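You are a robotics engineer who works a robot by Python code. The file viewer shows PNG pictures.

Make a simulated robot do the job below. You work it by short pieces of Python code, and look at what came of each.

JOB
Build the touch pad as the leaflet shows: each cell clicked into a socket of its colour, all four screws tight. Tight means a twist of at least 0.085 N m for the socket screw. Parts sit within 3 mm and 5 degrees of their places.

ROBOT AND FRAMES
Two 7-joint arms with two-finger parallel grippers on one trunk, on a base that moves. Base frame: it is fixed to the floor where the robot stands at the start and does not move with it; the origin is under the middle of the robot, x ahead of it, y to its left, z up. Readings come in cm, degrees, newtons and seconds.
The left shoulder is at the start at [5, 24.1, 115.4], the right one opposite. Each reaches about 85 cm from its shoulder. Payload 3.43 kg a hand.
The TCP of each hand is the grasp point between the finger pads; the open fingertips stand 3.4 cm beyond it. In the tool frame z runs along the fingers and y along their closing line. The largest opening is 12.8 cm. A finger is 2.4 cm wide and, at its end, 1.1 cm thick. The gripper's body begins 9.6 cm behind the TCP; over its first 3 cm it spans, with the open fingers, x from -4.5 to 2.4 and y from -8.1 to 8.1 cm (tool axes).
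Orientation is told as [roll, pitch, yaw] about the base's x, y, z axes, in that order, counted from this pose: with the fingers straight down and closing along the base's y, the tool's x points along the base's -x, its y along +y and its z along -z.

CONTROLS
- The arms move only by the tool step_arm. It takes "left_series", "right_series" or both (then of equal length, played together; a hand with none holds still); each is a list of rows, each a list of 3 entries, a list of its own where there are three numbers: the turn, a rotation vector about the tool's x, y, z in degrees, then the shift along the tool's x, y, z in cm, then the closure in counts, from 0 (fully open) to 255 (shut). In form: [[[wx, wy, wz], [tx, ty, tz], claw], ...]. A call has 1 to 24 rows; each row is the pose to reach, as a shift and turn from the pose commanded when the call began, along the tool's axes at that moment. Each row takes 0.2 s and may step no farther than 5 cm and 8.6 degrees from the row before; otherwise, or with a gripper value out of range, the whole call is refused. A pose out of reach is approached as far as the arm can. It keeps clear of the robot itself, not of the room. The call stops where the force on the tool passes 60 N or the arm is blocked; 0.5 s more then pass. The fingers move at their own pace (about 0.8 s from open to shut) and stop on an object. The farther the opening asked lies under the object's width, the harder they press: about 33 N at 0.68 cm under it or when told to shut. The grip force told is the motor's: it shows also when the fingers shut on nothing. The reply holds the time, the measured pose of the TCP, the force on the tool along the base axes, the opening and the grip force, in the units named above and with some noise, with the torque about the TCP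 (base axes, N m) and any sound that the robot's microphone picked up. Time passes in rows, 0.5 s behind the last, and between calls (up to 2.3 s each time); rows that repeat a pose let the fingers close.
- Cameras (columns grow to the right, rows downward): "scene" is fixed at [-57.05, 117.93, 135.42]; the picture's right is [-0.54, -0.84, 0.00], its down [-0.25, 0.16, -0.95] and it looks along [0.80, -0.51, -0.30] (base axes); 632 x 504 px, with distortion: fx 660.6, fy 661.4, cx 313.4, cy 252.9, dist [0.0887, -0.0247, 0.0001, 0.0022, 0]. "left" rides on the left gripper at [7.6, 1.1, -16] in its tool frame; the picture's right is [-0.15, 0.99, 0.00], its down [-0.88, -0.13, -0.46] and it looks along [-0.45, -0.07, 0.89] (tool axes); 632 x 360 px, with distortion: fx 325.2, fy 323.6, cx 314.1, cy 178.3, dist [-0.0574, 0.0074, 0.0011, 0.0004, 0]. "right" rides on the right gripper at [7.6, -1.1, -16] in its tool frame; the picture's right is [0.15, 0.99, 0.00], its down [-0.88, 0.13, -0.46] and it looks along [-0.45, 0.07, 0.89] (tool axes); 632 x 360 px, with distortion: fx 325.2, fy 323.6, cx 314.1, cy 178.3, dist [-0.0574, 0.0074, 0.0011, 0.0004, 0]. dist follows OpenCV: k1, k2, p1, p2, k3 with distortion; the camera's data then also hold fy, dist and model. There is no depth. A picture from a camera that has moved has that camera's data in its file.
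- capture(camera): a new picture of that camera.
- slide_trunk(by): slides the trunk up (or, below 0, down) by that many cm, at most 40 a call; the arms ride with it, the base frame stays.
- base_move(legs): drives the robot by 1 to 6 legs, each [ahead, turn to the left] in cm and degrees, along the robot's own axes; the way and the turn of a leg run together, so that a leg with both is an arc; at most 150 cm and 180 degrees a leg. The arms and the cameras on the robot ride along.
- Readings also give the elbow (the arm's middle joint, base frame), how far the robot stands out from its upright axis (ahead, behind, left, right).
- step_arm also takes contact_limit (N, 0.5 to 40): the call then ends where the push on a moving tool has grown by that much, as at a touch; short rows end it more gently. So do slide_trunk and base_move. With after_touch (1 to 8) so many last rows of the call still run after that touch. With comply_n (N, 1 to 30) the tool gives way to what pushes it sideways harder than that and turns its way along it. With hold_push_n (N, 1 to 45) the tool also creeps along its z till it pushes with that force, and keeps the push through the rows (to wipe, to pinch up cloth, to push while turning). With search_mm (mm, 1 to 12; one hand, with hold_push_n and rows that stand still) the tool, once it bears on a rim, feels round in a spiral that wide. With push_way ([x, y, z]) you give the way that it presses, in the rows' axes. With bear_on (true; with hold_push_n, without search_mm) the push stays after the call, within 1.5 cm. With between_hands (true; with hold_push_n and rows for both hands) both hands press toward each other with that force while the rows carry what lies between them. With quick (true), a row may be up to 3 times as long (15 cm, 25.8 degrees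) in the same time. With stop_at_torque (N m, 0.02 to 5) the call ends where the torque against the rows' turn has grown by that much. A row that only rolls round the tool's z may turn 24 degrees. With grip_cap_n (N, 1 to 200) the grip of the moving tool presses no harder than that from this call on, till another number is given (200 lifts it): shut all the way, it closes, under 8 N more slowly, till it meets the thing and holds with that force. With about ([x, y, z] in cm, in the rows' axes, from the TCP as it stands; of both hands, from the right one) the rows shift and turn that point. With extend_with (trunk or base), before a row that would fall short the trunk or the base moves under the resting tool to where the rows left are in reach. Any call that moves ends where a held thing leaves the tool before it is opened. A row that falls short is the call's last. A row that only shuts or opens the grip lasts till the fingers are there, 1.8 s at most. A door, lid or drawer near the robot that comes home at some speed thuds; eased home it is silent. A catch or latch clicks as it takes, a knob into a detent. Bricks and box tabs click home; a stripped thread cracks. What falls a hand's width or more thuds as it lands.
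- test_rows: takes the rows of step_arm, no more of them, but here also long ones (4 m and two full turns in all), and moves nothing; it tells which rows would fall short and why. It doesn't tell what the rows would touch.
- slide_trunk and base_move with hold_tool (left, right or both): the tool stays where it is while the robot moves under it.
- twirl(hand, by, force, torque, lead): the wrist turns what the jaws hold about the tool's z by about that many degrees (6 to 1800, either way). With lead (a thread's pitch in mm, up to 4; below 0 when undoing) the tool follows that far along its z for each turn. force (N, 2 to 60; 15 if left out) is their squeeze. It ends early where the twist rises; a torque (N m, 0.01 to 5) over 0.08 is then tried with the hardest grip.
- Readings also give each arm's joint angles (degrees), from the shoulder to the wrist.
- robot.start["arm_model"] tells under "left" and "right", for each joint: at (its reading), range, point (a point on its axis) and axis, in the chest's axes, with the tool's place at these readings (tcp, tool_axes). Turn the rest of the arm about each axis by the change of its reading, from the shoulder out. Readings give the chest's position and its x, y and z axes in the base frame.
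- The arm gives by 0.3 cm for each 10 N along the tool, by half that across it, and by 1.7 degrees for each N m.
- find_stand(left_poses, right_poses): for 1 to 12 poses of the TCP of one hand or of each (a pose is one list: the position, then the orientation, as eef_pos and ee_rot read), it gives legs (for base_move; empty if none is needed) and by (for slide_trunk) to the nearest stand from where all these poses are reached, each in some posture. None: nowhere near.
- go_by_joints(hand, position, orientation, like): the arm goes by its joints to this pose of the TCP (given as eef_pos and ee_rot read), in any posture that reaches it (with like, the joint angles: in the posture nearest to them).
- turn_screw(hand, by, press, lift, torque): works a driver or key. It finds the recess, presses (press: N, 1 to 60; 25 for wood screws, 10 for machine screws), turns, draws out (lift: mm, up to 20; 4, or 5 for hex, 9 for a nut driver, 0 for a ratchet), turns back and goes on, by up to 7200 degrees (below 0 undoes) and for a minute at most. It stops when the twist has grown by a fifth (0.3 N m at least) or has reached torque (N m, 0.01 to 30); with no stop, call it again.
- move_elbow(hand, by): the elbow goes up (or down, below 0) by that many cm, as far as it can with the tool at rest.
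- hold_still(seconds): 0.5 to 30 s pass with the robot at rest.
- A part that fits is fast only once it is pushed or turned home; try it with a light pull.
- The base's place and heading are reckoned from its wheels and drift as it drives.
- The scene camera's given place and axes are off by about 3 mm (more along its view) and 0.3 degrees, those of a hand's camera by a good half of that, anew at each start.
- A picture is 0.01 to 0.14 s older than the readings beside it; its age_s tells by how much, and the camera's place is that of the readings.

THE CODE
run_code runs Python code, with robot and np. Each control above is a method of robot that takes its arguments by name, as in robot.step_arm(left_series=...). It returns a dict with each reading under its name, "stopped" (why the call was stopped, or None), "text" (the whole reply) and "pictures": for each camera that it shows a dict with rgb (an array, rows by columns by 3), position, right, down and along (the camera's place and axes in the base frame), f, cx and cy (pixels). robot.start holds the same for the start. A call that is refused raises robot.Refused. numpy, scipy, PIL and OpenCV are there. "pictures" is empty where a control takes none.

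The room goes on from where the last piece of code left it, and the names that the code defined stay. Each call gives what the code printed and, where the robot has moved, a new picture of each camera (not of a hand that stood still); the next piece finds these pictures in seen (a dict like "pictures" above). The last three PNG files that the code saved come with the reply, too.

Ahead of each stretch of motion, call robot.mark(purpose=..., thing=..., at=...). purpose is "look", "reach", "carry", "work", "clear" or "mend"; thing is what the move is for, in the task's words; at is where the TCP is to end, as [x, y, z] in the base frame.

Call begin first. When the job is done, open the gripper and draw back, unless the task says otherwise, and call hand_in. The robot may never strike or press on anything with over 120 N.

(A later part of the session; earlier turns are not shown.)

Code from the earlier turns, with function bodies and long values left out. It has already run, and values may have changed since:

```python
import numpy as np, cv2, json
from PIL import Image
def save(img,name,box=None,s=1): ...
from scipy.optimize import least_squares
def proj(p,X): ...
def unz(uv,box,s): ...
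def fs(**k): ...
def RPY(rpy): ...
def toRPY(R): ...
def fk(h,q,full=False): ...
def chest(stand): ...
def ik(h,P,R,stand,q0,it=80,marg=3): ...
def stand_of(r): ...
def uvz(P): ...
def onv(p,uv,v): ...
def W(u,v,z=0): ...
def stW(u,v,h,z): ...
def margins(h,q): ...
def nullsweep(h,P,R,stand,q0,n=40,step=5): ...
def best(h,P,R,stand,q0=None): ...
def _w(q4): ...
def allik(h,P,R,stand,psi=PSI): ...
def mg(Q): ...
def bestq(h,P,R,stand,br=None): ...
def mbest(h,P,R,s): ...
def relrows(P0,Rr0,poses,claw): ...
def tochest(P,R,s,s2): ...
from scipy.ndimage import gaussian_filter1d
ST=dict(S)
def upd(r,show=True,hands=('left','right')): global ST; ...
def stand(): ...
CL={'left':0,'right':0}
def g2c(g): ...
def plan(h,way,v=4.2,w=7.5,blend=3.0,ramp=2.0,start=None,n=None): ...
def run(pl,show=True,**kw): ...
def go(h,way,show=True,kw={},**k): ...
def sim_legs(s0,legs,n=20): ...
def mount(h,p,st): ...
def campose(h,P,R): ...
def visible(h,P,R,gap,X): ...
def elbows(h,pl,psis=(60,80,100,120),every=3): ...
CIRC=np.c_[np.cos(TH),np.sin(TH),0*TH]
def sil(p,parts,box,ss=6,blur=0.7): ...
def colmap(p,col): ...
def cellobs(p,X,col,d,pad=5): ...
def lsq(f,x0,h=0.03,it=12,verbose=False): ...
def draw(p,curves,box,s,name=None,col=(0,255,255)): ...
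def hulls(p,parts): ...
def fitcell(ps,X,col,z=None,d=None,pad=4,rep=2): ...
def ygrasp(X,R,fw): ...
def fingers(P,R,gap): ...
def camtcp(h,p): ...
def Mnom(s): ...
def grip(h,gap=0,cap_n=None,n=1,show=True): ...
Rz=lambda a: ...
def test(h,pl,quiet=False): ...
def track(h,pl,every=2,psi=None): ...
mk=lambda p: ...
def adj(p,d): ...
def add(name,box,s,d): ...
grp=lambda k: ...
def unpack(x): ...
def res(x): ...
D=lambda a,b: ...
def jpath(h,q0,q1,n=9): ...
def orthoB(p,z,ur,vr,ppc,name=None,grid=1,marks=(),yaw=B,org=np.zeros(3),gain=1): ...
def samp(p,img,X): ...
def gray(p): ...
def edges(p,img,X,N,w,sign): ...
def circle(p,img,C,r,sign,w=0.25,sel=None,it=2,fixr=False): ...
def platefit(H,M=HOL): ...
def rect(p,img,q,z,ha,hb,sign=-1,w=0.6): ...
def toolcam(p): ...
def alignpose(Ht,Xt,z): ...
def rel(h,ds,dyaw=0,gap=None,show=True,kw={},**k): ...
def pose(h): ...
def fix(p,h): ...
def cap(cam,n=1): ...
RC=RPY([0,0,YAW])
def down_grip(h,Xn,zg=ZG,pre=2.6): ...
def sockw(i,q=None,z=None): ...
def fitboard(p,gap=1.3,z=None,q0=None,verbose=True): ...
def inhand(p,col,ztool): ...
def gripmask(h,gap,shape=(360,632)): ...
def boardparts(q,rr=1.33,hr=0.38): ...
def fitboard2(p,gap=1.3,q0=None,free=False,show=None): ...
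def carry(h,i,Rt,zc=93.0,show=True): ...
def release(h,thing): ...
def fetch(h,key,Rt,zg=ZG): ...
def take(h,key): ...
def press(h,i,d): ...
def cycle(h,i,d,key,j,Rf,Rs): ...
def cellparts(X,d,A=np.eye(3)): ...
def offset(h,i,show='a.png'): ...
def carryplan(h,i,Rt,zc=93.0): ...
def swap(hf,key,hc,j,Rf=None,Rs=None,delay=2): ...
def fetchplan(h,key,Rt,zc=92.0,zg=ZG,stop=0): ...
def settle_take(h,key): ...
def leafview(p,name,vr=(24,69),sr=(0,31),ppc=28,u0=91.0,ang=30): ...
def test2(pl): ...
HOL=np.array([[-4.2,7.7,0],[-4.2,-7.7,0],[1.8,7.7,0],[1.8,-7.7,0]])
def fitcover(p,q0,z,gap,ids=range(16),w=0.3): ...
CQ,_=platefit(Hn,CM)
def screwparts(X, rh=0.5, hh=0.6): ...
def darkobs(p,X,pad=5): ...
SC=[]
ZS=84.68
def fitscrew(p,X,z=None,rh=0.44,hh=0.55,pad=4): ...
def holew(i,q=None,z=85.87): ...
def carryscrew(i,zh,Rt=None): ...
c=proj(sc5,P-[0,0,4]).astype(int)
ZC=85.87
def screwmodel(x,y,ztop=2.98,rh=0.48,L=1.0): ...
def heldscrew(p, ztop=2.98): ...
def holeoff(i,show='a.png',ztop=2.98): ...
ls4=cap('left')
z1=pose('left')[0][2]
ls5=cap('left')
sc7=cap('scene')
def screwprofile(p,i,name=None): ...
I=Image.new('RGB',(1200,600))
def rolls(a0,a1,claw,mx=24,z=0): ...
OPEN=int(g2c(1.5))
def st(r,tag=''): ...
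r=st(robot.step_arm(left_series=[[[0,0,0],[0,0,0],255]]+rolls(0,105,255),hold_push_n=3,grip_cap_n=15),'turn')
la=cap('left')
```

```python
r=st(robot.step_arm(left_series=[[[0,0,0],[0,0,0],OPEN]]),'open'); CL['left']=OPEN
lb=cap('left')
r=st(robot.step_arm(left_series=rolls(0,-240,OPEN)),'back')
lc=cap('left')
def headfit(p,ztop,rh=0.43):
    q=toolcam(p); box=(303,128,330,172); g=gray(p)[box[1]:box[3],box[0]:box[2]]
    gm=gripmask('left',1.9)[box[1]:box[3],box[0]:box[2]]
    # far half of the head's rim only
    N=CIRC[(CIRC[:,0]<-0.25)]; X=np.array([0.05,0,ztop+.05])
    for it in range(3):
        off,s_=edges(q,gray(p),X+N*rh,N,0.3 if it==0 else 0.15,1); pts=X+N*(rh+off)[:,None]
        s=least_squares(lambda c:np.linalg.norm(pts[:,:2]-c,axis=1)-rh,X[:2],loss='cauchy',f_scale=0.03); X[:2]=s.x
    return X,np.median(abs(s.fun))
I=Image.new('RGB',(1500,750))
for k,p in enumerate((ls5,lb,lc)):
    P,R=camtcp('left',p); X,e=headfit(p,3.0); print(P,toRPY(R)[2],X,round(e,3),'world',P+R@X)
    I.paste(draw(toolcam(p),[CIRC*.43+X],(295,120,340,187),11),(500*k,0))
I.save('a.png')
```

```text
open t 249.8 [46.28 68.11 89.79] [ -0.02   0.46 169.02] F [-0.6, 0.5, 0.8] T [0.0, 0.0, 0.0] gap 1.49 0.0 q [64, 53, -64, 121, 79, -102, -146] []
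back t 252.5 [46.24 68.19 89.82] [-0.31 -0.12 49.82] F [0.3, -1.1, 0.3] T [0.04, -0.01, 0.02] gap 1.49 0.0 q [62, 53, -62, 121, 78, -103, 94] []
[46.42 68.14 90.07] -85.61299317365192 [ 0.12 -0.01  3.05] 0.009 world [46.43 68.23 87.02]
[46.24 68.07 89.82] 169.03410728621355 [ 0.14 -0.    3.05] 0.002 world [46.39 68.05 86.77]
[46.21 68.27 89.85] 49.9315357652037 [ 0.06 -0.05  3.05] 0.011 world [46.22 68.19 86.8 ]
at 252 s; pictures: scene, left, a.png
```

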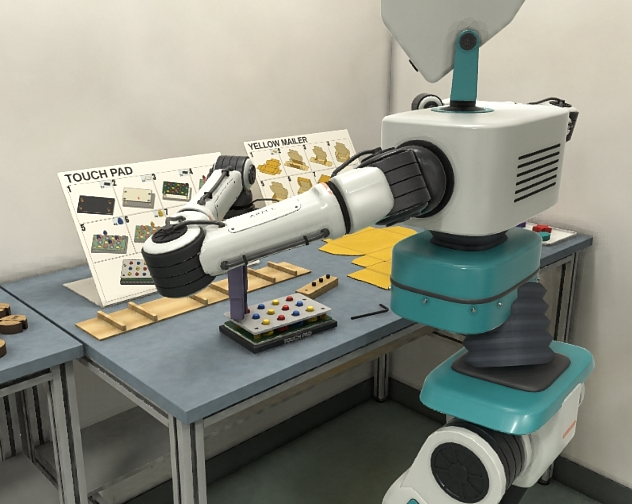

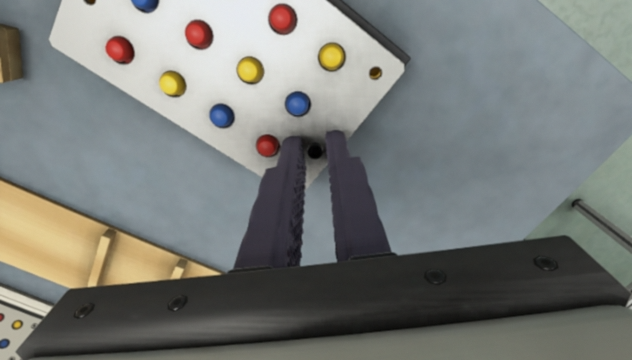

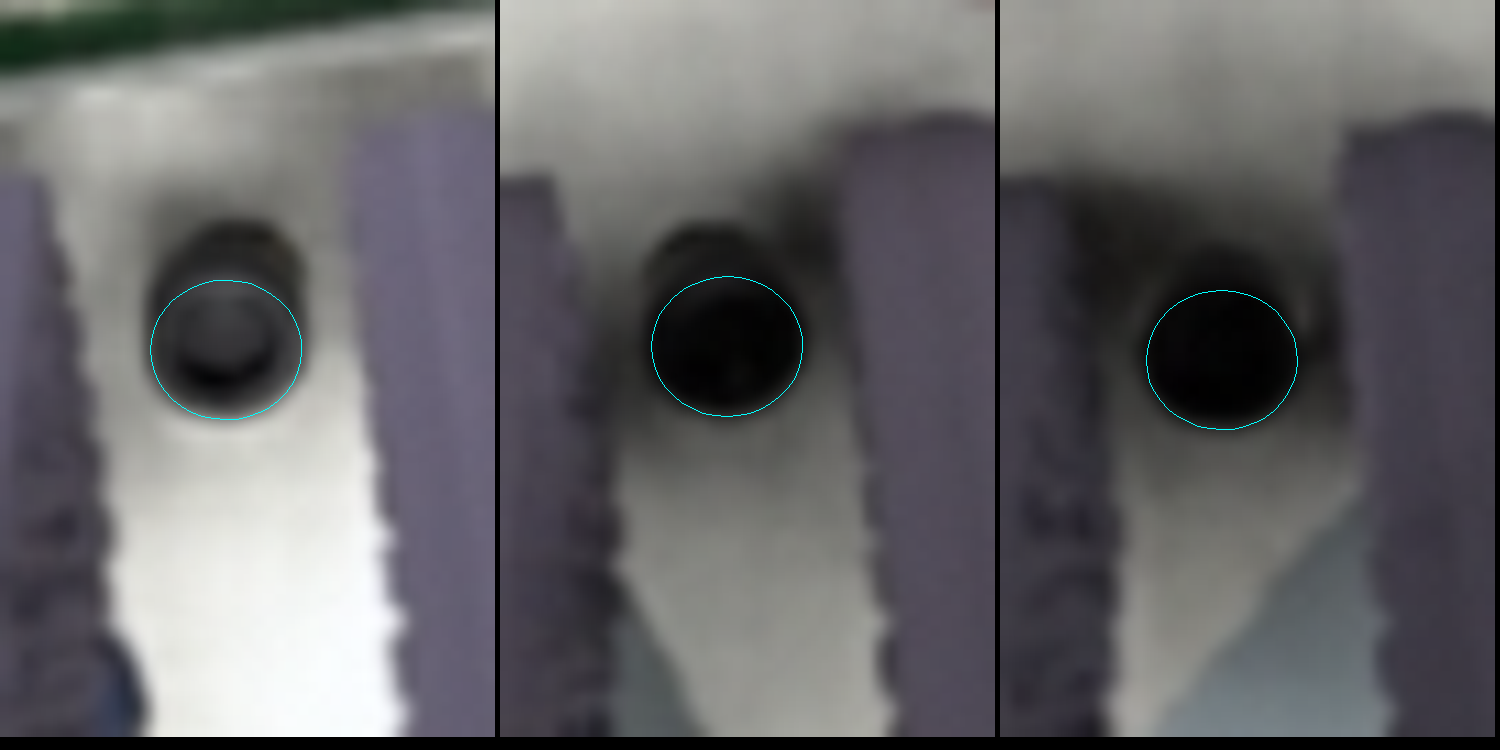

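```python
def coveredges(p,q0=None,gap=1.6):
    """cover pose in this picture from its outline and free screw holes, in the plane of its top"""
    q=np.array(CQ if q0 is None else q0,float); gm=gripmask(p['cam'],gap); g=gray(p)
    for w in (0.45,0.2):
        Rq=Rz(q[2]); C=np.array([q[0],q[1],ZC]); obs=[]
        for n,hh,hl in (((1,0,0),5.6,9),((-1,0,0),5.6,9),((0,1,0),9,5.6),((0,-1,0),9,5.6)):
            n=np.array(n,float); t=np.array([-n[1],n[0],0]); s=np.arange(-hl+.6,hl-.5,.25); X=(n*hh+s[:,None]*t)@Rq.T+C; N=Rq@n
            if (p['position']-X.mean(0))@N>-0.5: continue   # side face may show
            uv=np.round(proj(p,X)).astype(int); ok=(uv[:,0]>8)&(uv[:,0]<624)&(uv[:,1]>8)&(uv[:,1]<350); ok[ok]=~gm[uv[ok,1],uv[ok,0]]
            if ok.sum()<4: continue
            off,s_=edges(p,g,X[ok],np.tile(N,(ok.sum(),1)),w,-1); obs+=[(x+N*o,n,hh) for x,o in zip(X[ok],off)]
        hol=[]
        for i in range(4):
            X=Rq@HOL[i]+C; uv=np.round(proj(p,X)).astype(int)
            if i in SCREWED or not(10<uv[0]<622 and 10<uv[1]<345) or gm[uv[1]-7:uv[1]+8,uv[0]-7:uv[0]+8].any(): continue
            Cc,r_,e=circle(p,g,X,0.37,1,min(w,.28),it=2); hol.append((Cc,i))
        A=np.array([o[0] for o in obs]); Nn=np.array([o[1] for o in obs]); Hh=np.array([o[2] for o in obs])
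        def f(x):
            loc=lambda X:((X-[x[0],x[1],ZC])@Rz(x[2]))*x[3]
            out=[(loc(A)*Nn).sum(1)-Hh] if len(A) else []
            return np.concatenate(out+[3*(loc(Cc)-HOL[i])[:2] for Cc,i in hol]+[[(x[3]-1)*3,(x[2]-CQ[2])*0.05]])
        s=least_squares(f,np.r_[q,1],loss='cauchy',f_scale=0.04); q=s.x[:3]
    return s.x,len(obs),[i for _,i in hol],round(float(np.median(abs(s.fun))),3)
SCREWED={2}
def headheight(ps,i):
    A=[];b=[]
    for p in ps:
        P,R=camtcp('left',p); X,e=headfit(p,3.1); Xw=P+R@X; d=Xw-p['position']; Xc=p['position']+d*(ZC-p['position'][2])/d[2]
        x,n,hs,e2=coveredges(p); loc=((Xc-[x[0],x[1],ZC])@Rz(x[2]))*x[3]-HOL[i]; dl=(d/-d[2])@Rz(x[2])
        zc=p['position'][2]-(p['position'][2]-ZC)*x[3]
        print(' view',round(toRPY(R)[2]),x,n,hs,e2,'tips over cover',round(P[2]-3.4-zc,2),'loc',loc[:2],'inhand',X[:2])
        A+=[[1,0,dl[0]],[0,1,dl[1]]]; b+=list(loc[:2])
    s=np.linalg.lstsq(np.array(A),np.array(b),rcond=None)[0]; print('offset from hole, height',s,np.array(A)@s-b); return s
headheight([ls5,lb,lc],2)
```

```text
view -86 [45.44 60.34  5.27  0.99] 39 [0] 0.006 tips over cover 0.65 loc [-0.16 -0.46] inhand [ 0.07 -0.02]
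 view 169 [45.4  60.31  5.23  1.  ] 106 [1, 3] 0.006 tips over cover 0.59 loc [-0.43  0.09] inhand [ 0.09 -0.01]
 view 50 [45.25 60.42  5.33  1.  ] 108 [0] 0.005 tips over cover 0.54 loc [0.2  0.16] inhand [ 0.02 -0.05]
offset from hole, height [-0.1  -0.07  0.93] [ 0.    0.01 -0.01 -0.01  0.01 -0.  ]
at 252 s; pictures: none, as the robot has not moved
```

```python
PITCH=0.08
def strokerows(ang=240,lead=True,z0=0,opn=None):
    opn=OPEN if opn is None else opn; dz=PITCH*ang/360 if lead else 0
    a=rolls(0,ang,255); b=rolls(ang,0,opn,z=z0+dz)
    for r_ in a: r_[1][2]=z0+dz*r_[0][2]/ang
    return [[[0,0,0],[0,0,z0],255]]+a+[[[0,0,float(ang)],[0,0,z0+dz],opn]]+b
try:
    r=st(robot.step_arm(left_series=strokerows(),stop_at_torque=0.12),'stroke')
except robot.Refused as e: print('refused',e)
```

```text
stroke t 258.7 [46.27 68.04 89.68] [-0.17 -0.41 49.59] F [-0.8, 0.5, -0.9] T [0.03, 0.0, 0.01] gap 1.49 0.0 q [63, 53, -62, 121, 78, -103, 94] []
at 259 s; pictures: scene
```

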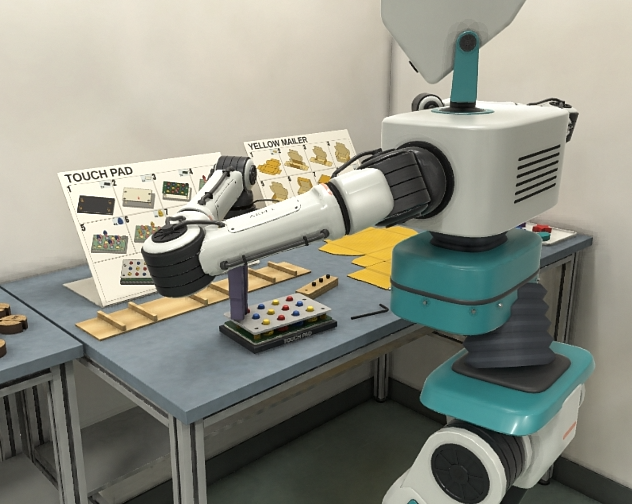

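```python
def check(i,H0=None):
    p=cap('left'); P,R=camtcp('left',p); X,e=headfit(p,3.05); Xw=P+R@X; d=Xw-p['position']; Xc=p['position']+d*(ZC-p['position'][2])/d[2]
    x,n,hs,e2=coveredges(p); loc=((Xc-[x[0],x[1],ZC])@Rz(x[2]))*x[3]-HOL[i]; dl=(d/-d[2])@Rz(x[2]); zc=p['position'][2]-(p['position'][2]-ZC)*x[3]
    H=None if H0 is None else round(float((loc[:2]-H0)@dl[:2]/(dl[:2]@dl[:2])),2)
    print('  cover',x,'tips over cover',round(P[2]-3.4-zc,2),'by reading',round(pose('left')[0][2]-3.4-ZC,2),'inhand',X[:2],'loc',loc[:2],'H',H); return p,X,x
check(2,np.array([-0.1,-0.07]))
for k in range(3):
    r=st(robot.step_arm(left_series=strokerows(),stop_at_torque=0.12),'stroke'); p,X,x=check(2,np.array([-0.1,-0.07]))
    if r['stopped']: break
save(p['rgb'],'a.png',(240,80,400,210),6)
```

```text
cover [45.23 60.36  5.35  1.01] tips over cover 0.46 by reading 0.41 inhand [0.01 0.02] loc [0.18 0.15] H 0.84
stroke t 265.1 [46.31 68.02 89.71] [-0.3  -0.35 49.41] F [0.1, -0.9, -0.7] T [0.01, 0.01, 0.01] gap 1.5 0.2 q [62, 52, -61, 121, 78, -103, 94] []
  cover [45.41 60.36  5.33  1.  ] tips over cover 0.4 by reading 0.44 inhand [-0.02  0.02] loc [0.17 0.13] H 0.79
stroke t 271.7 [46.25 68.13 89.58] [-0.31 -0.25 49.55] F [0.2, 1.3, -0.6] T [0.0, -0.01, 0.0] gap 1.49 0.1 q [63, 53, -62, 121, 78, -102, 94] []
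  cover [45.34 60.49  5.21  1.  ] tips over cover 0.42 by reading 0.31 inhand [-0.05 -0.02] loc [0.15 0.11] H 0.72
stroke t 274.3 [46.25 68.11 89.7 ] [  0.21  -0.33 -57.79] F [0.0, 0.4, 0.4] T [-0.01, 0.04, 0.01] gap 0.8 14.3 q [67, 54, -67, 121, 80, -100, -13] ['stopped in row 8 (left hand): the torque grew by the amount asked; the commanded pose is now the measured one']
  cover [45.18 60.38  5.21  1.01] tips over cover 0.56 by reading 0.43 inhand [ 0.04 -0.04] loc [ 0.03 -0.33] H 0.68
at 274 s; pictures: scene, left, a.png
```

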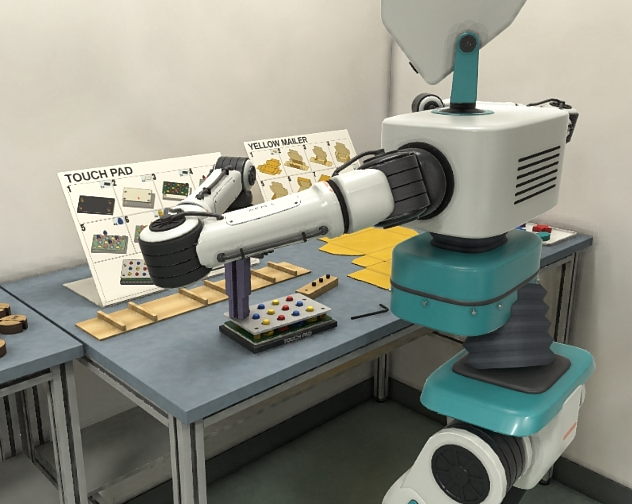

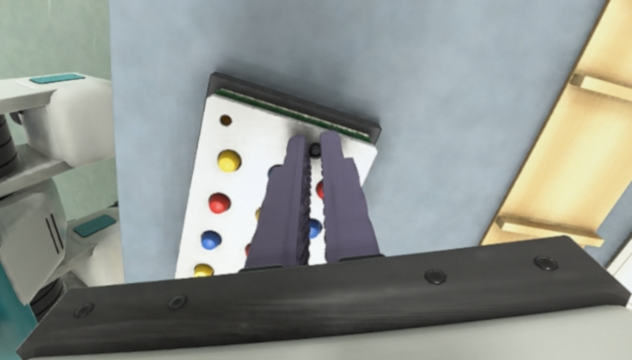

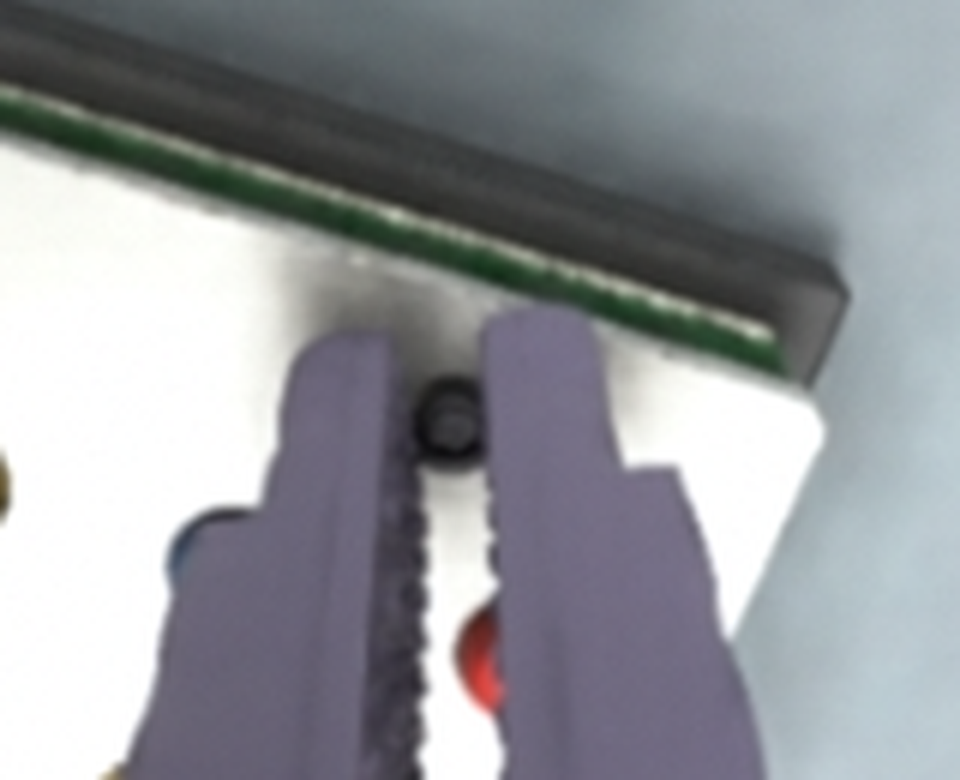

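```python
import inspect
p=cap('left'); save(p['rgb'],'a.png',(200,60,440,230),4)
s_=cap('scene'); 
print(proj(s_,np.array([[46.3,68.1,86]])))
print(ST['text'])
```

```text
[[239.12 317.29]]
clock: 274.3
left_eef_pos: [46.26, 68.13, 89.74]
left_ee_rot: [0.2, -0.3, -57.8]
left_force: [0.0, 0.4, 0.4]
left_ft_torque: [-0.01, 0.04, 0.01]
left_finger_gap: 0.8
left_grip_force: 14.3
left_joint angles: [67.1, 54.0, -67.4, 121.1, 80.3, -99.6, -13.0]
left_elbow: [24.06, 87.42, 108.75]
right_eef_pos: [59.61, 12.46, 97.13]
right_ee_rot: [-0.1, 0.0, -84.7]
right_force: [-0.4, 0.7, -0.2]
right_ft_torque: [0.02, 0.0, 0.02]
right_finger_gap: 12.55
right_grip_force: 0.0
right_joint angles: [102.6, 82.4, -91.8, 127.5, -82.1, 97.4, -31.0]
right_elbow: [44.99, -13.79, 116.93]
left joints allow a turn about the tool's z of: [160.0, -190.0]
trunk travel left (down, up): [-32.5, 7.6]
robot x, y, heading: [17.19, 34.57, 18.7]
stands out: [45.3, 28.0, 54.8, 60.8]
chest position: [17.1, 34.51, 115.45]
chest axes: [[0.9464, 0.323, 0.0001], [-0.323, 0.9464, 0.0], [-0.0001, 0.0, 1.0]]
stops so far: 1
stopped in row 8 (left hand): the torque grew by the amount asked; the commanded pose is now the measured one
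at 274 s; pictures: a.png
```

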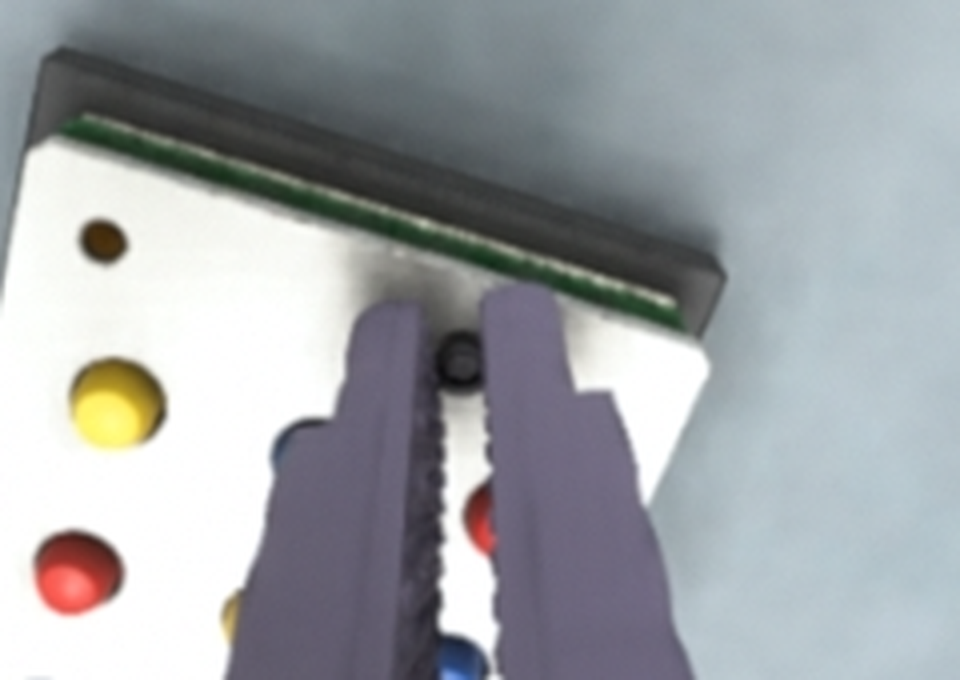

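```python
CL['left']=255
P,R=pose('left'); print(P,toRPY(R))
T=np.r_[np.array(SC[1])[:2],90.6]; d=T-P; d[2]=0; d/=np.linalg.norm(d)
CL['left']=int(g2c(1.6))
way=[(P+[0,0,1.6],R,1.8),(np.r_[P[:2],93.0]+d*3,R,2.2),(np.r_[T[:2],93.0]-d*2,RC,2.6),(T,RC,2.6)]
pl=plan('left',way,blend=1.6,v=3.2,ramp=3)
print(len(pl[0]),test('left',pl,True))
for i in (2,3):
    T2=np.r_[np.array(SC[i])[:2],87.6]
    print(i,test('left',plan('left',[(T2+[0,0,5],RC),(T2,RC)]),True))
print(np.round([p_[0] for p_ in pl[0]],2))
```

```text
[46.25 68.11 89.7 ] [  0.21  -0.33 -57.79]
13 True
2 True
3 True
[[46.26 68.09 90.18]
 [46.46 67.69 91.4 ]
 [47.35 65.87 92.65]
 [48.63 63.3  93.  ]
 [49.94 60.64 93.  ]
 [51.26 57.98 93.  ]
 [52.58 55.32 93.  ]
 [53.89 52.66 93.  ]
 [55.21 50.   93.  ]
 [56.52 47.34 92.99]
 [57.43 45.5  92.1 ]
 [57.86 44.64 90.98]
 [58.   44.35 90.6 ]]
at 274 s; pictures: scene
```

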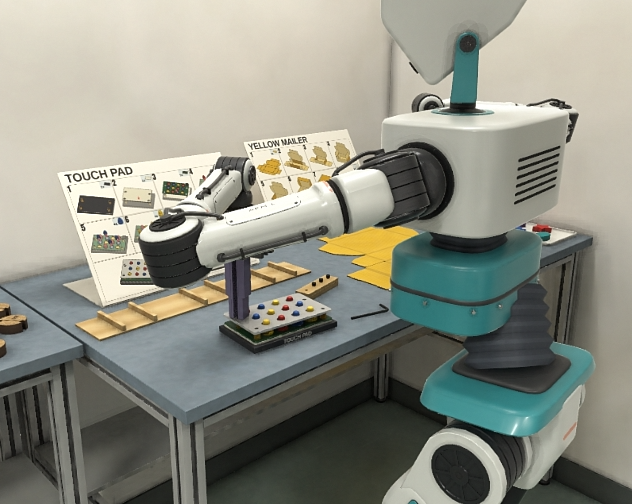

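```python
robot.mark(purpose='clear',thing='screw',at=[46.3,68.1,92.0])
grip('left',1.6,show=False)
pBL=cap('left')
robot.mark(purpose='reach',thing='screw',at=[T[0],T[1],87.7])
P,R=pose('left')
way=[(P+[0,0,1.6],R,1.8),(np.r_[P[:2],93.0]+d*3,R,2.2),(np.r_[T[:2],93.0]-d*2,RC,2.6),(T,RC,2.6)]
r=go('left',way,blend=1.6,v=3.2,ramp=3)
p=cap('left')
X,e=fitscrew(p,np.r_[np.array(SC[1])[:2],ZS]); print(X,e,camtcp('left',p)[0],pose('left')[0])
save(p['rgb'],'a.png',(220,60,420,200),5)
save(pBL['rgb'],'b.png',(260,100,380,190),8)
```

```text
t 278.2 stopped: None ["left joints allow a turn about the tool's z of: [150.0, -200.0]", 'stops so far: 1'] base [17.19, 34.57, 18.7] chest [17.06, 34.62, 115.19]
  left [58.09, 44.29, 90.4] [0.1, 0.1, -84.5] F [0.7, -0.3, 1.2] T [-0.02, -0.02, -0.01] gap 2.72 0.1 q [80, 6, -81, 89, 80, -98, -22] elb [ 55.  60. 110.]
[57.99 44.36 84.68] 0.13 [58.15 44.35 90.48] [58.12 44.32 90.44]
at 278 s; pictures: scene, left, a.png, b.png
```

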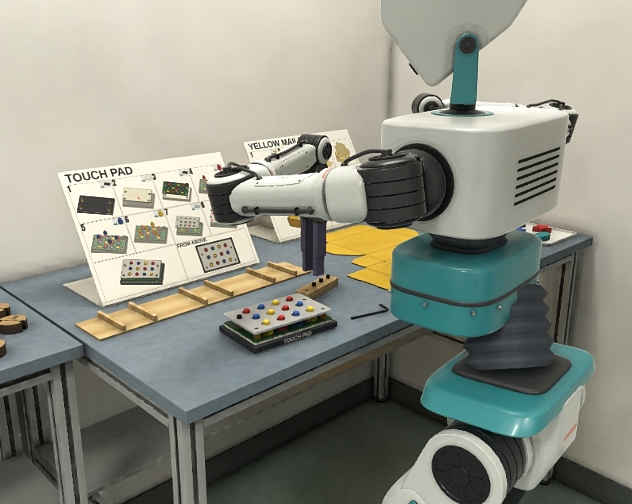

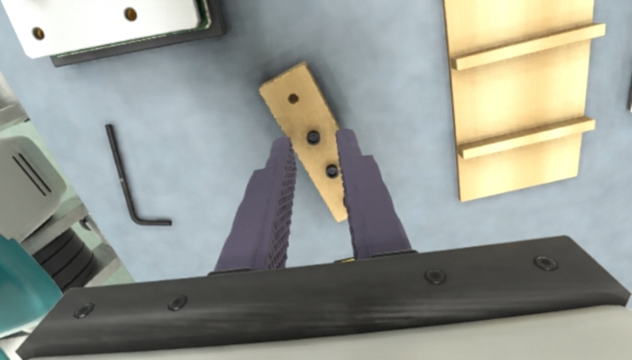

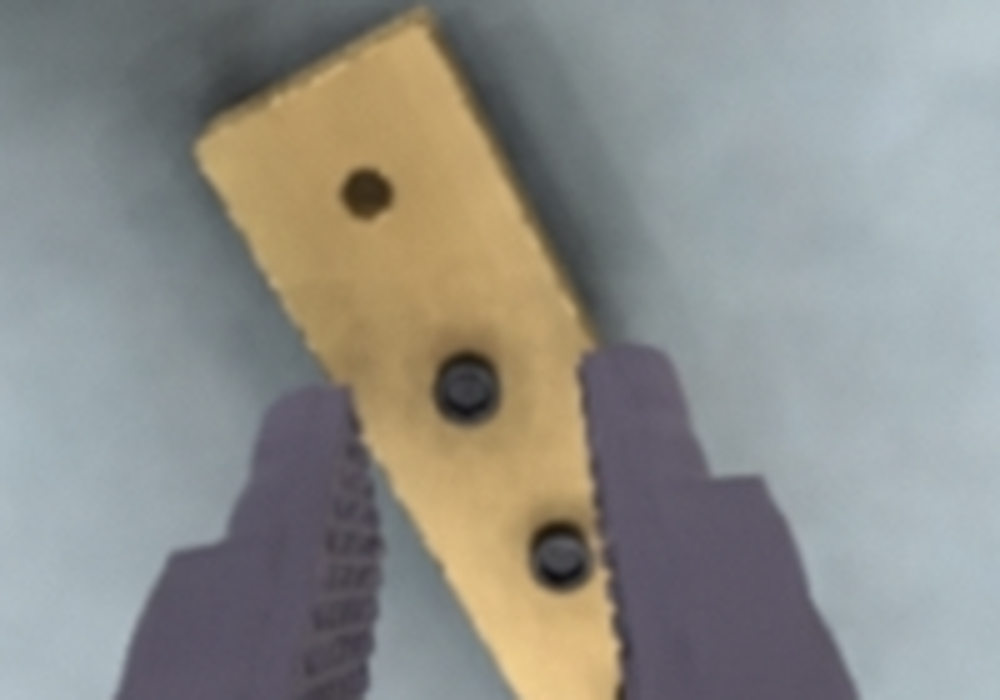

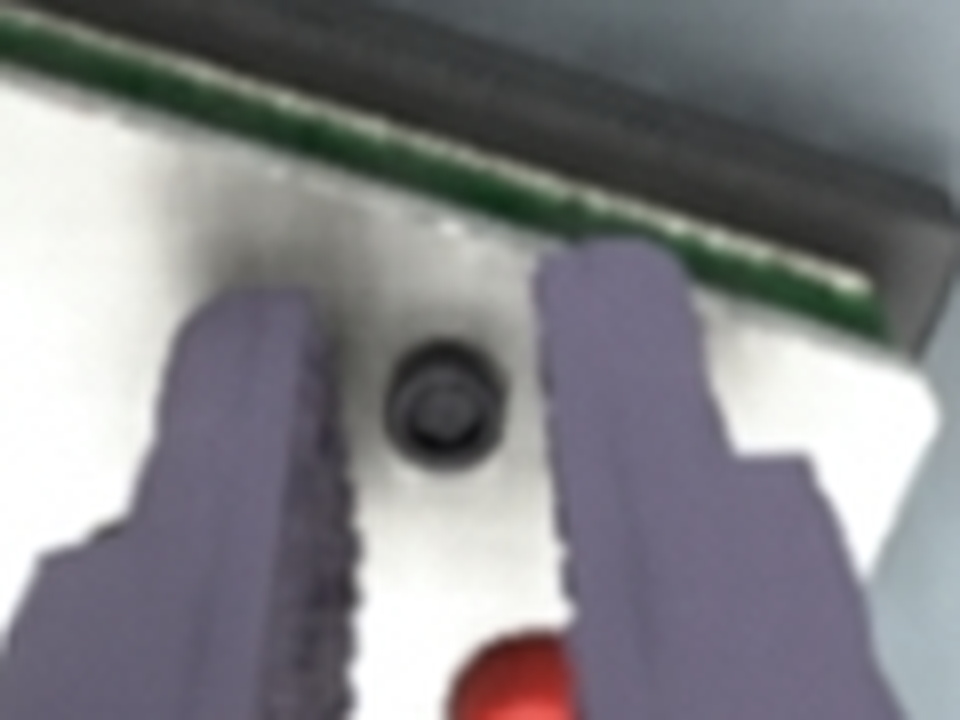

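```python
s_=cap('scene'); save(s_['rgb'],'b.png',(215,285,345,360),8)
Pc,Rc=camtcp('left',p); P,R=pose('left')
d=np.r_[X[:2]-Pc[:2],87.69-P[2]]
print(d)
robot.mark(purpose='reach',thing='screw',at=list(P+d))
pl=plan('left',[(P+[d[0],d[1],-1.0],RC,2.2),(P+d,RC,1.8)],v=1.0,ramp=2,blend=0.6)
r=run({'left':pl})
p=cap('left'); X2,e=fitscrew(p,np.r_[X[:2],ZS]); Pc,Rc=camtcp('left',p); print(X2,e,Pc,'in tool',Rc.T@(X2-Pc))
save(p['rgb'],'a.png',(260,100,380,190),8)
```

```text
[-0.16  0.01 -2.75]
t 279.5 stopped: None ["left joints allow a turn about the tool's z of: [150.0, -200.0]", 'stops so far: 1'] base [17.19, 34.57, 18.7] chest [17.06, 34.62, 115.19]
  left [57.94, 44.43, 87.62] [0.0, 0.2, -84.5] F [0.4, -0.3, -0.2] T [0.01, -0.01, -0.01] gap 1.9 0.0 q [78, 6, -82, 89, 77, -96, -22] elb [ 56.  60. 109.]
[57.91 44.24 84.68] 0.22 [57.94 44.36 87.76] in tool [-0.12 -0.04  3.08]
at 280 s; pictures: scene, left, b.png, a.png
```

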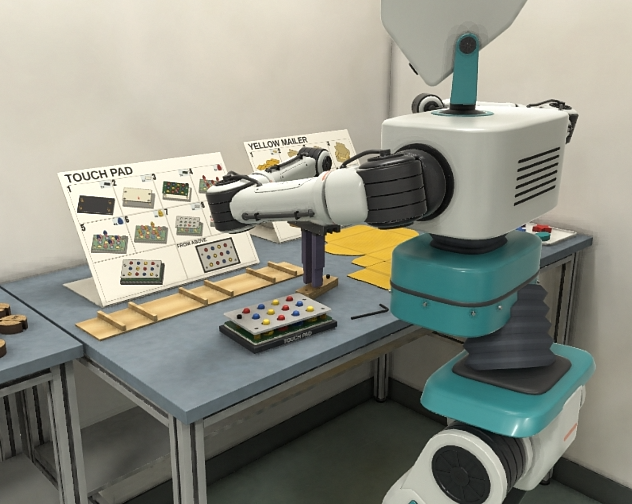

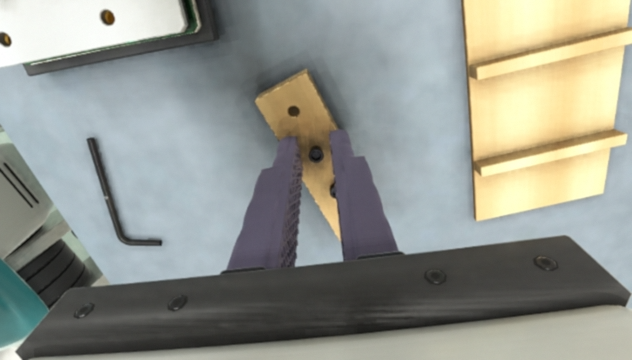

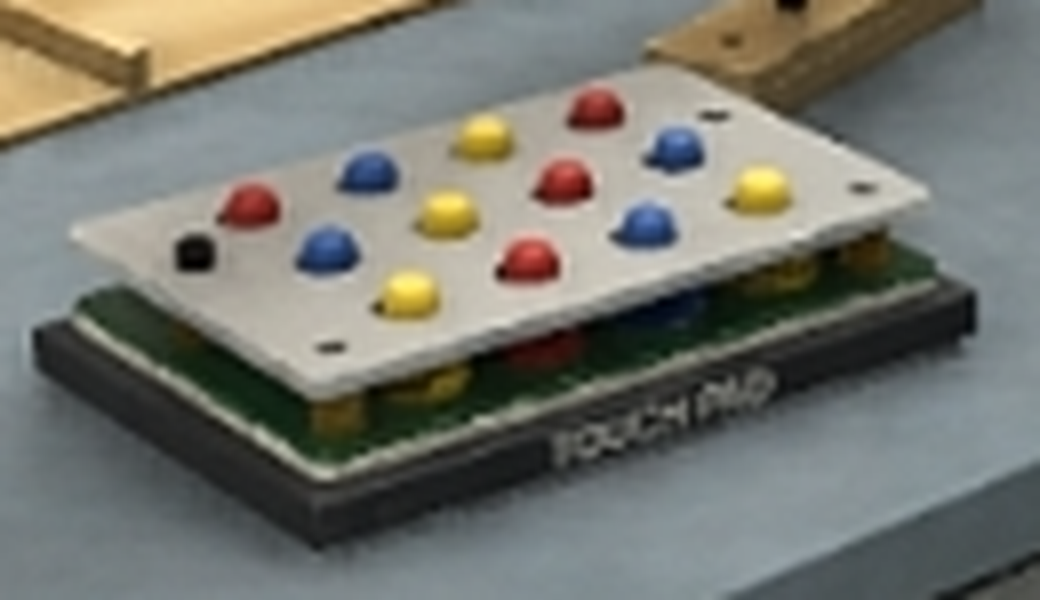

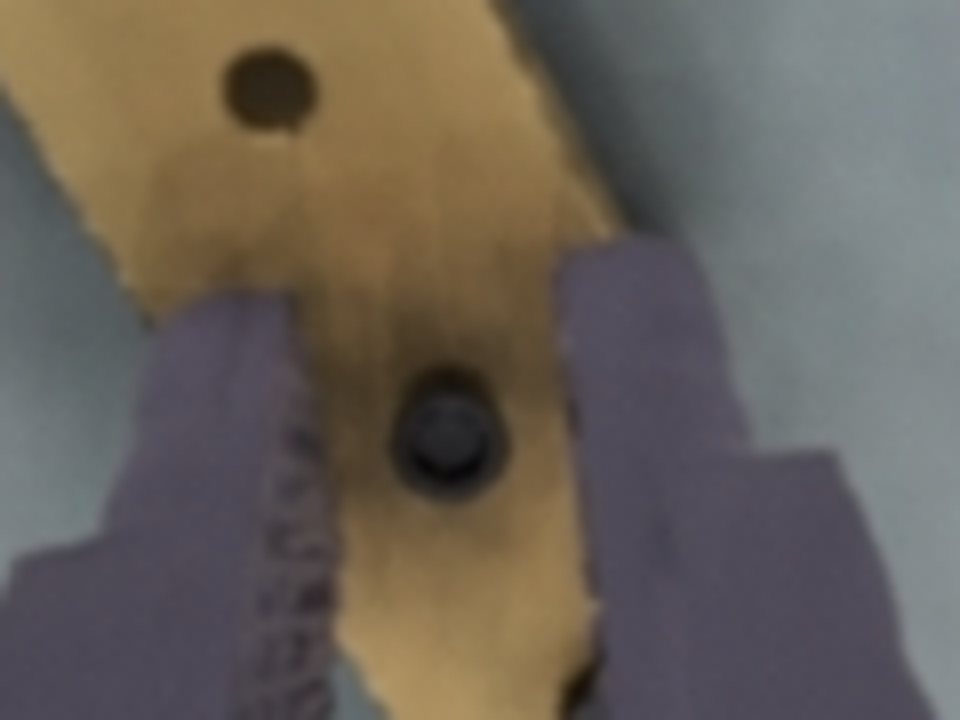

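```python
r=robot.step_arm(left_series=[[[0,0,0],[-0.09,-0.02,0],CL['left']],[[0,0,0],[-0.09,-0.02,0],255],[[0,0,0],[-0.09,-0.02,0],255],[[0,0,0],[-0.09,-0.02,0],255]],grip_cap_n=25); CL['left']=255; upd(r,True,('left',))
p=cap('left'); print(headfit(p,3.0),heldscrew(p)); save(p['rgb'],'a.png',(260,100,380,190),8)
```

```text
t 281.1 stopped: None ["left joints allow a turn about the tool's z of: [150.0, -200.0]", 'stops so far: 1'] base [17.19, 34.57, 18.7] chest [17.04, 34.62, 115.2]
  left [57.89, 44.27, 87.8] [0.1, 0.1, -84.5] F [-1.1, 0.2, 3.0] T [0.04, -0.02, 0.01] gap 0.83 27.2 q [78, 6, -82, 89, 77, -96, -22] elb [ 56.  60. 109.]
(array([ 0.08, -0.01,  3.05]), np.float64(0.014053569475572236)) -0.023597950797432432
at 281 s; pictures: scene, left, a.png
```

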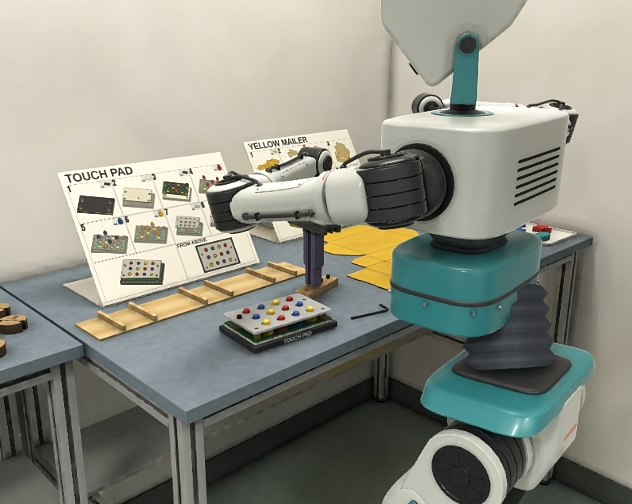

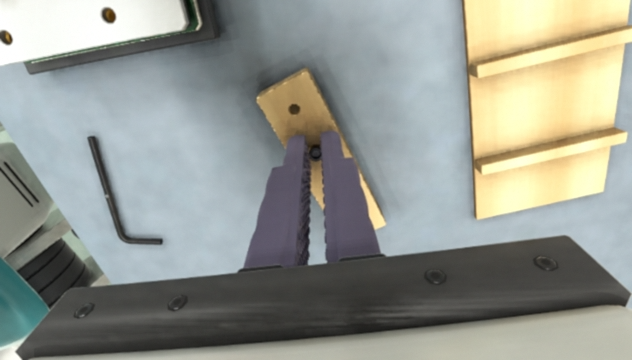

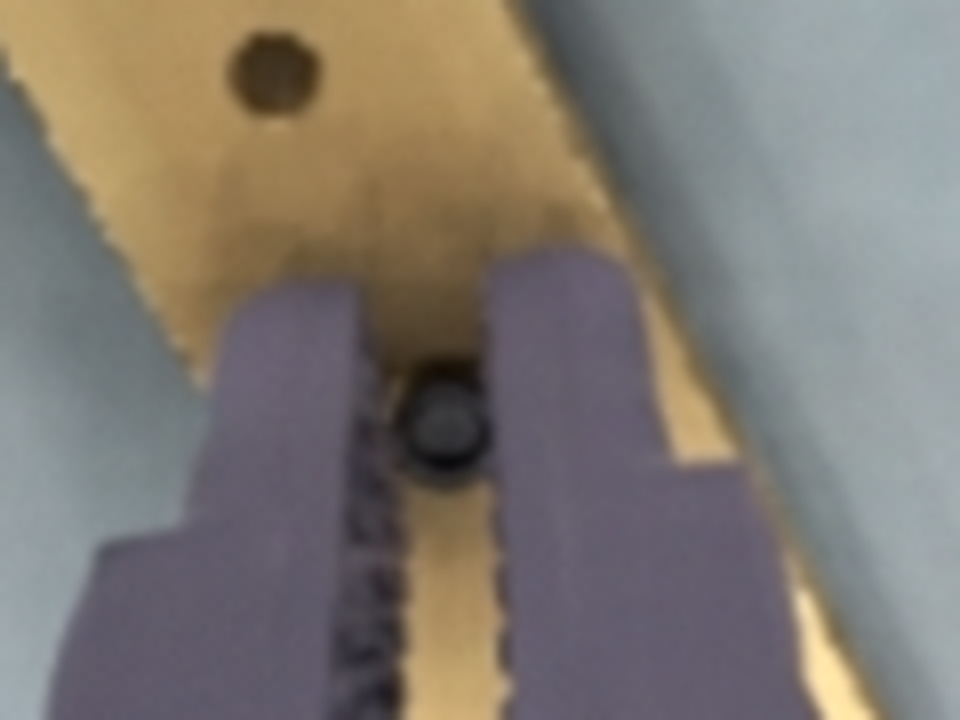

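```python
def carry2(i,yaw=50,zh=91.6,zt=92.4):
    P,R=pose('left'); y0=toRPY(R)[2]; H=holew(i); H[2]=zh; d=H-P; d[2]=0; L=np.linalg.norm(d); d/=L
    Rr=lambda f:RPY([0,0,y0+(yaw-y0)*f])
    way=[(np.r_[P[:2],89.4],Rr(0.04)),(np.r_[P[:2],zt-0.7]+d*0.8,Rr(0.16)),(np.r_[P[:2],zt]+d*3,Rr(0.3)),(np.r_[H[:2],zt]-d*1.5,Rr(0.86)),(H,Rr(1))]
    pl=plan('left',way,blend=1.2,v=2.6,w=8.0,ramp=2.5)
    print(len(pl[0]),np.round([np.r_[a[0],toRPY(a[1])[2]] for a in pl[0]][:8],2))
    if not test('left',pl,True): return None
    robot.mark(purpose='carry',thing='screw',at=[H[0],H[1],90.0])
    return run({'left':pl})
r=carry2(3)
off=holeoff(3,'a.png',3.05)
p=cap('left'); print(coveredges(p)); print(headfit(p,3.05))
```

```text
20 [[ 57.89  44.4   88.26 -82.89]
 [ 57.85  44.44  89.44 -78.31]
 [ 57.57  44.67  90.59 -70.67]
 [ 57.25  44.94  91.61 -63.03]
 [ 56.61  45.48  91.98 -55.4 ]
 [ 55.92  46.06  92.26 -47.76]
 [ 55.24  46.63  92.4  -40.12]
 [ 54.57  47.19  92.4  -32.48]]
t 285.4 stopped: None ["left joints allow a turn about the tool's z of: [290.0, -50.0]", 'stops so far: 1'] base [17.19, 34.57, 18.7] chest [17.14, 34.44, 115.5]
  left [47.77, 52.9, 91.51] [0.1, 0.1, 50.3] F [0.5, 0.5, 0.4] T [0.02, 0.02, -0.03] gap 0.83 26.9 q [79, 28, -80, 119, 84, -99, 121] elb [ 51.  71. 111.]
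screw x -0.05 hole [47.83 53.01 85.87] 0.36 0.006 off [-0.06 -0.09 -1.12] tilt [ 0.14 -0.12 50.3 ]
(array([45.35, 60.55,  5.32,  1.  ]), 93, [0, 1], 0.007)
(array([-0.09, -0.04,  3.1 ]), np.float64(0.017048840762341866))
at 285 s; pictures: scene, left, a.png
```

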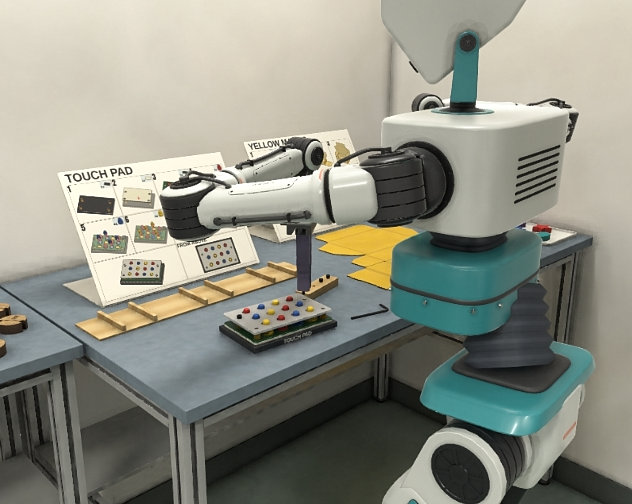

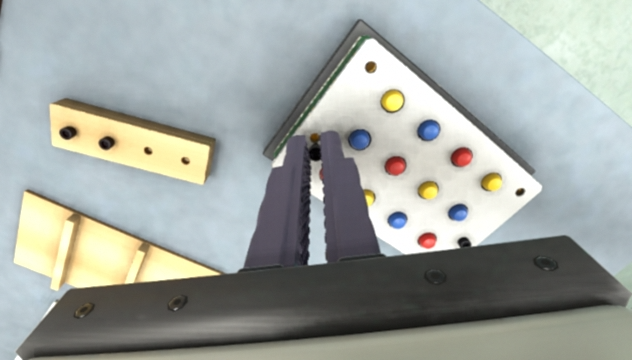

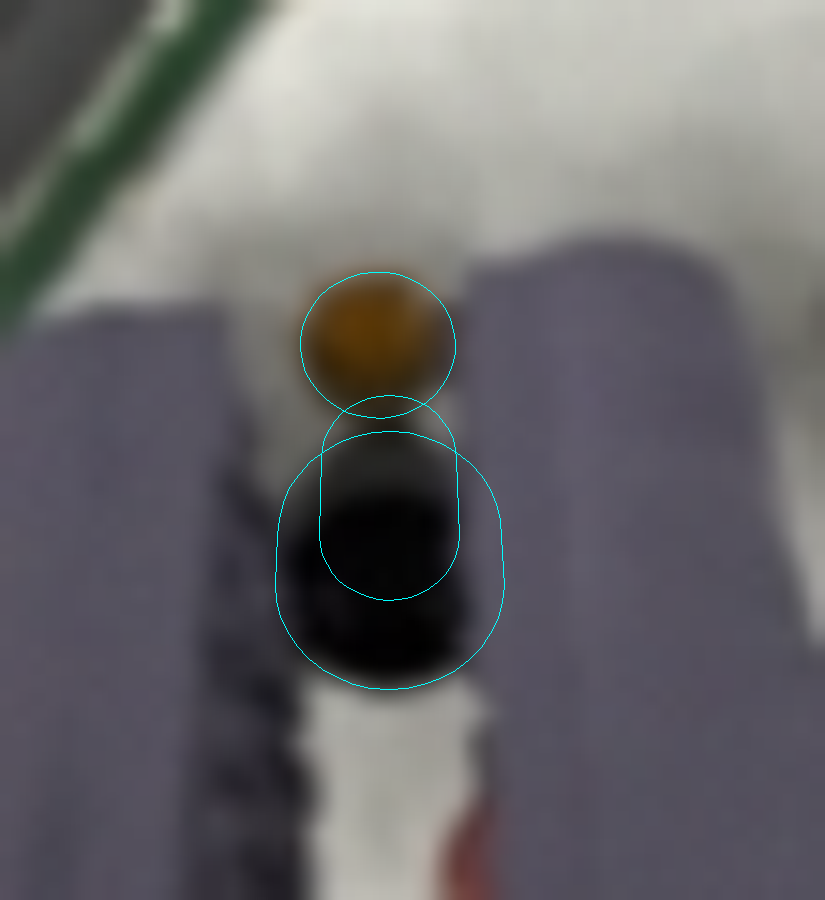

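```python
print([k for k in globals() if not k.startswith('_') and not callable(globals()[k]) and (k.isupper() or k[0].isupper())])
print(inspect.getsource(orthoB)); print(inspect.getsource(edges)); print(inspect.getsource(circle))
save(p['rgb'],'a.png',(250,10,560,260),4)
```

```text
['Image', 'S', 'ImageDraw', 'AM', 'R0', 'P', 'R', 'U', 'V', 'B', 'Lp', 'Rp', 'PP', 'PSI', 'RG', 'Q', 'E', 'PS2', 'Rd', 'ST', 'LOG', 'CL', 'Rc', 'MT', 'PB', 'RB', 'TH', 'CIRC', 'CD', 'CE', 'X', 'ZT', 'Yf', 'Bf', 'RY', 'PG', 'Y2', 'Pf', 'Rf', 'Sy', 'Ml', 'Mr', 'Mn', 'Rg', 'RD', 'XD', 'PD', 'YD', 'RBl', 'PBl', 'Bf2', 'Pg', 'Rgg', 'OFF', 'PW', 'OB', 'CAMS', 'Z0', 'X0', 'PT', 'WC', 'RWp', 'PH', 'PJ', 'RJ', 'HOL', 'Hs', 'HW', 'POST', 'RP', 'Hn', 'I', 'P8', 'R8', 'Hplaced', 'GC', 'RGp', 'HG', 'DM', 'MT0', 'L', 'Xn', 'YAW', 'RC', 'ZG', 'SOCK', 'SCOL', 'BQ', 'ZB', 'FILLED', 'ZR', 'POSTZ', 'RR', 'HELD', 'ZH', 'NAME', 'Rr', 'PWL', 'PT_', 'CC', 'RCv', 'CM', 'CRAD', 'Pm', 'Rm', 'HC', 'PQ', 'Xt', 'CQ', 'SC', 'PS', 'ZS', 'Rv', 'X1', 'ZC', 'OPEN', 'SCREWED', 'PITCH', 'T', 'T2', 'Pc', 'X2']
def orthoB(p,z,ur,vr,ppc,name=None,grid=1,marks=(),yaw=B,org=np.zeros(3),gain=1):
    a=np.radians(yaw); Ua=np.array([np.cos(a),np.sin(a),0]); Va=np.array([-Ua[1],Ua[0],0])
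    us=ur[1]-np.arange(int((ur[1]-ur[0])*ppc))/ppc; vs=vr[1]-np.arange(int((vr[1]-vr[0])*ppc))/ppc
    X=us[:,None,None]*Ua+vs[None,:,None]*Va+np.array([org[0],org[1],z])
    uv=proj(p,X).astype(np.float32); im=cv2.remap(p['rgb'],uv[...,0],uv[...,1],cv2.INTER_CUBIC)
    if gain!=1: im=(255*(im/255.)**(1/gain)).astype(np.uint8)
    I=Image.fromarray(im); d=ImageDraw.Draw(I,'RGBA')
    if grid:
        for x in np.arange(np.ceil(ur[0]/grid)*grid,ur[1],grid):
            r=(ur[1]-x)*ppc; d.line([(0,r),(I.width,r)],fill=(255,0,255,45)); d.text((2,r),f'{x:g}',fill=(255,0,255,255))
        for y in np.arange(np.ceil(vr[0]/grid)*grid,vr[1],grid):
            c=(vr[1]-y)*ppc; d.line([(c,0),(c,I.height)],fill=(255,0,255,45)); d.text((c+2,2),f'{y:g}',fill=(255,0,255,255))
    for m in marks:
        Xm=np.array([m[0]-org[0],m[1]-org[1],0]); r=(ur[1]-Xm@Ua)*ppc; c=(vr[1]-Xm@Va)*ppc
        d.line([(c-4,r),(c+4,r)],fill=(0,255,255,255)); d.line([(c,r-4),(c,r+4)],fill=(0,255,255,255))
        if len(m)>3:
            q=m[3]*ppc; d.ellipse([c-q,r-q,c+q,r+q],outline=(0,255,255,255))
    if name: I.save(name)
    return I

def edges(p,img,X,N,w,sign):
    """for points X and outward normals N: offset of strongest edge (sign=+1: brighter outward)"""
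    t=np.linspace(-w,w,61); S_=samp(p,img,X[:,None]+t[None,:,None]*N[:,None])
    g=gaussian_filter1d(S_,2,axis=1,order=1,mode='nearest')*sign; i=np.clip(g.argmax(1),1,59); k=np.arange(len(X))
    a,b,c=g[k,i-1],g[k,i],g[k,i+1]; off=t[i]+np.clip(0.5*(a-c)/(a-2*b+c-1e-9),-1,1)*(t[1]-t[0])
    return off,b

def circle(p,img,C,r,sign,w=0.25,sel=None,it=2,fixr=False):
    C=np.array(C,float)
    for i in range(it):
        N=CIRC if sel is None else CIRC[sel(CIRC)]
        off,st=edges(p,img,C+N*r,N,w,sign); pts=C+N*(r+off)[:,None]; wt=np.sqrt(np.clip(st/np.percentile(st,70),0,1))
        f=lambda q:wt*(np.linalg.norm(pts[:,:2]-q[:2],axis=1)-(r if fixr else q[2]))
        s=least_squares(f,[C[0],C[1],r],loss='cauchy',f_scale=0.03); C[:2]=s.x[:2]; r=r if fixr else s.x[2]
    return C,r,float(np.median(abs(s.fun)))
at 285 s; pictures: a.png
```

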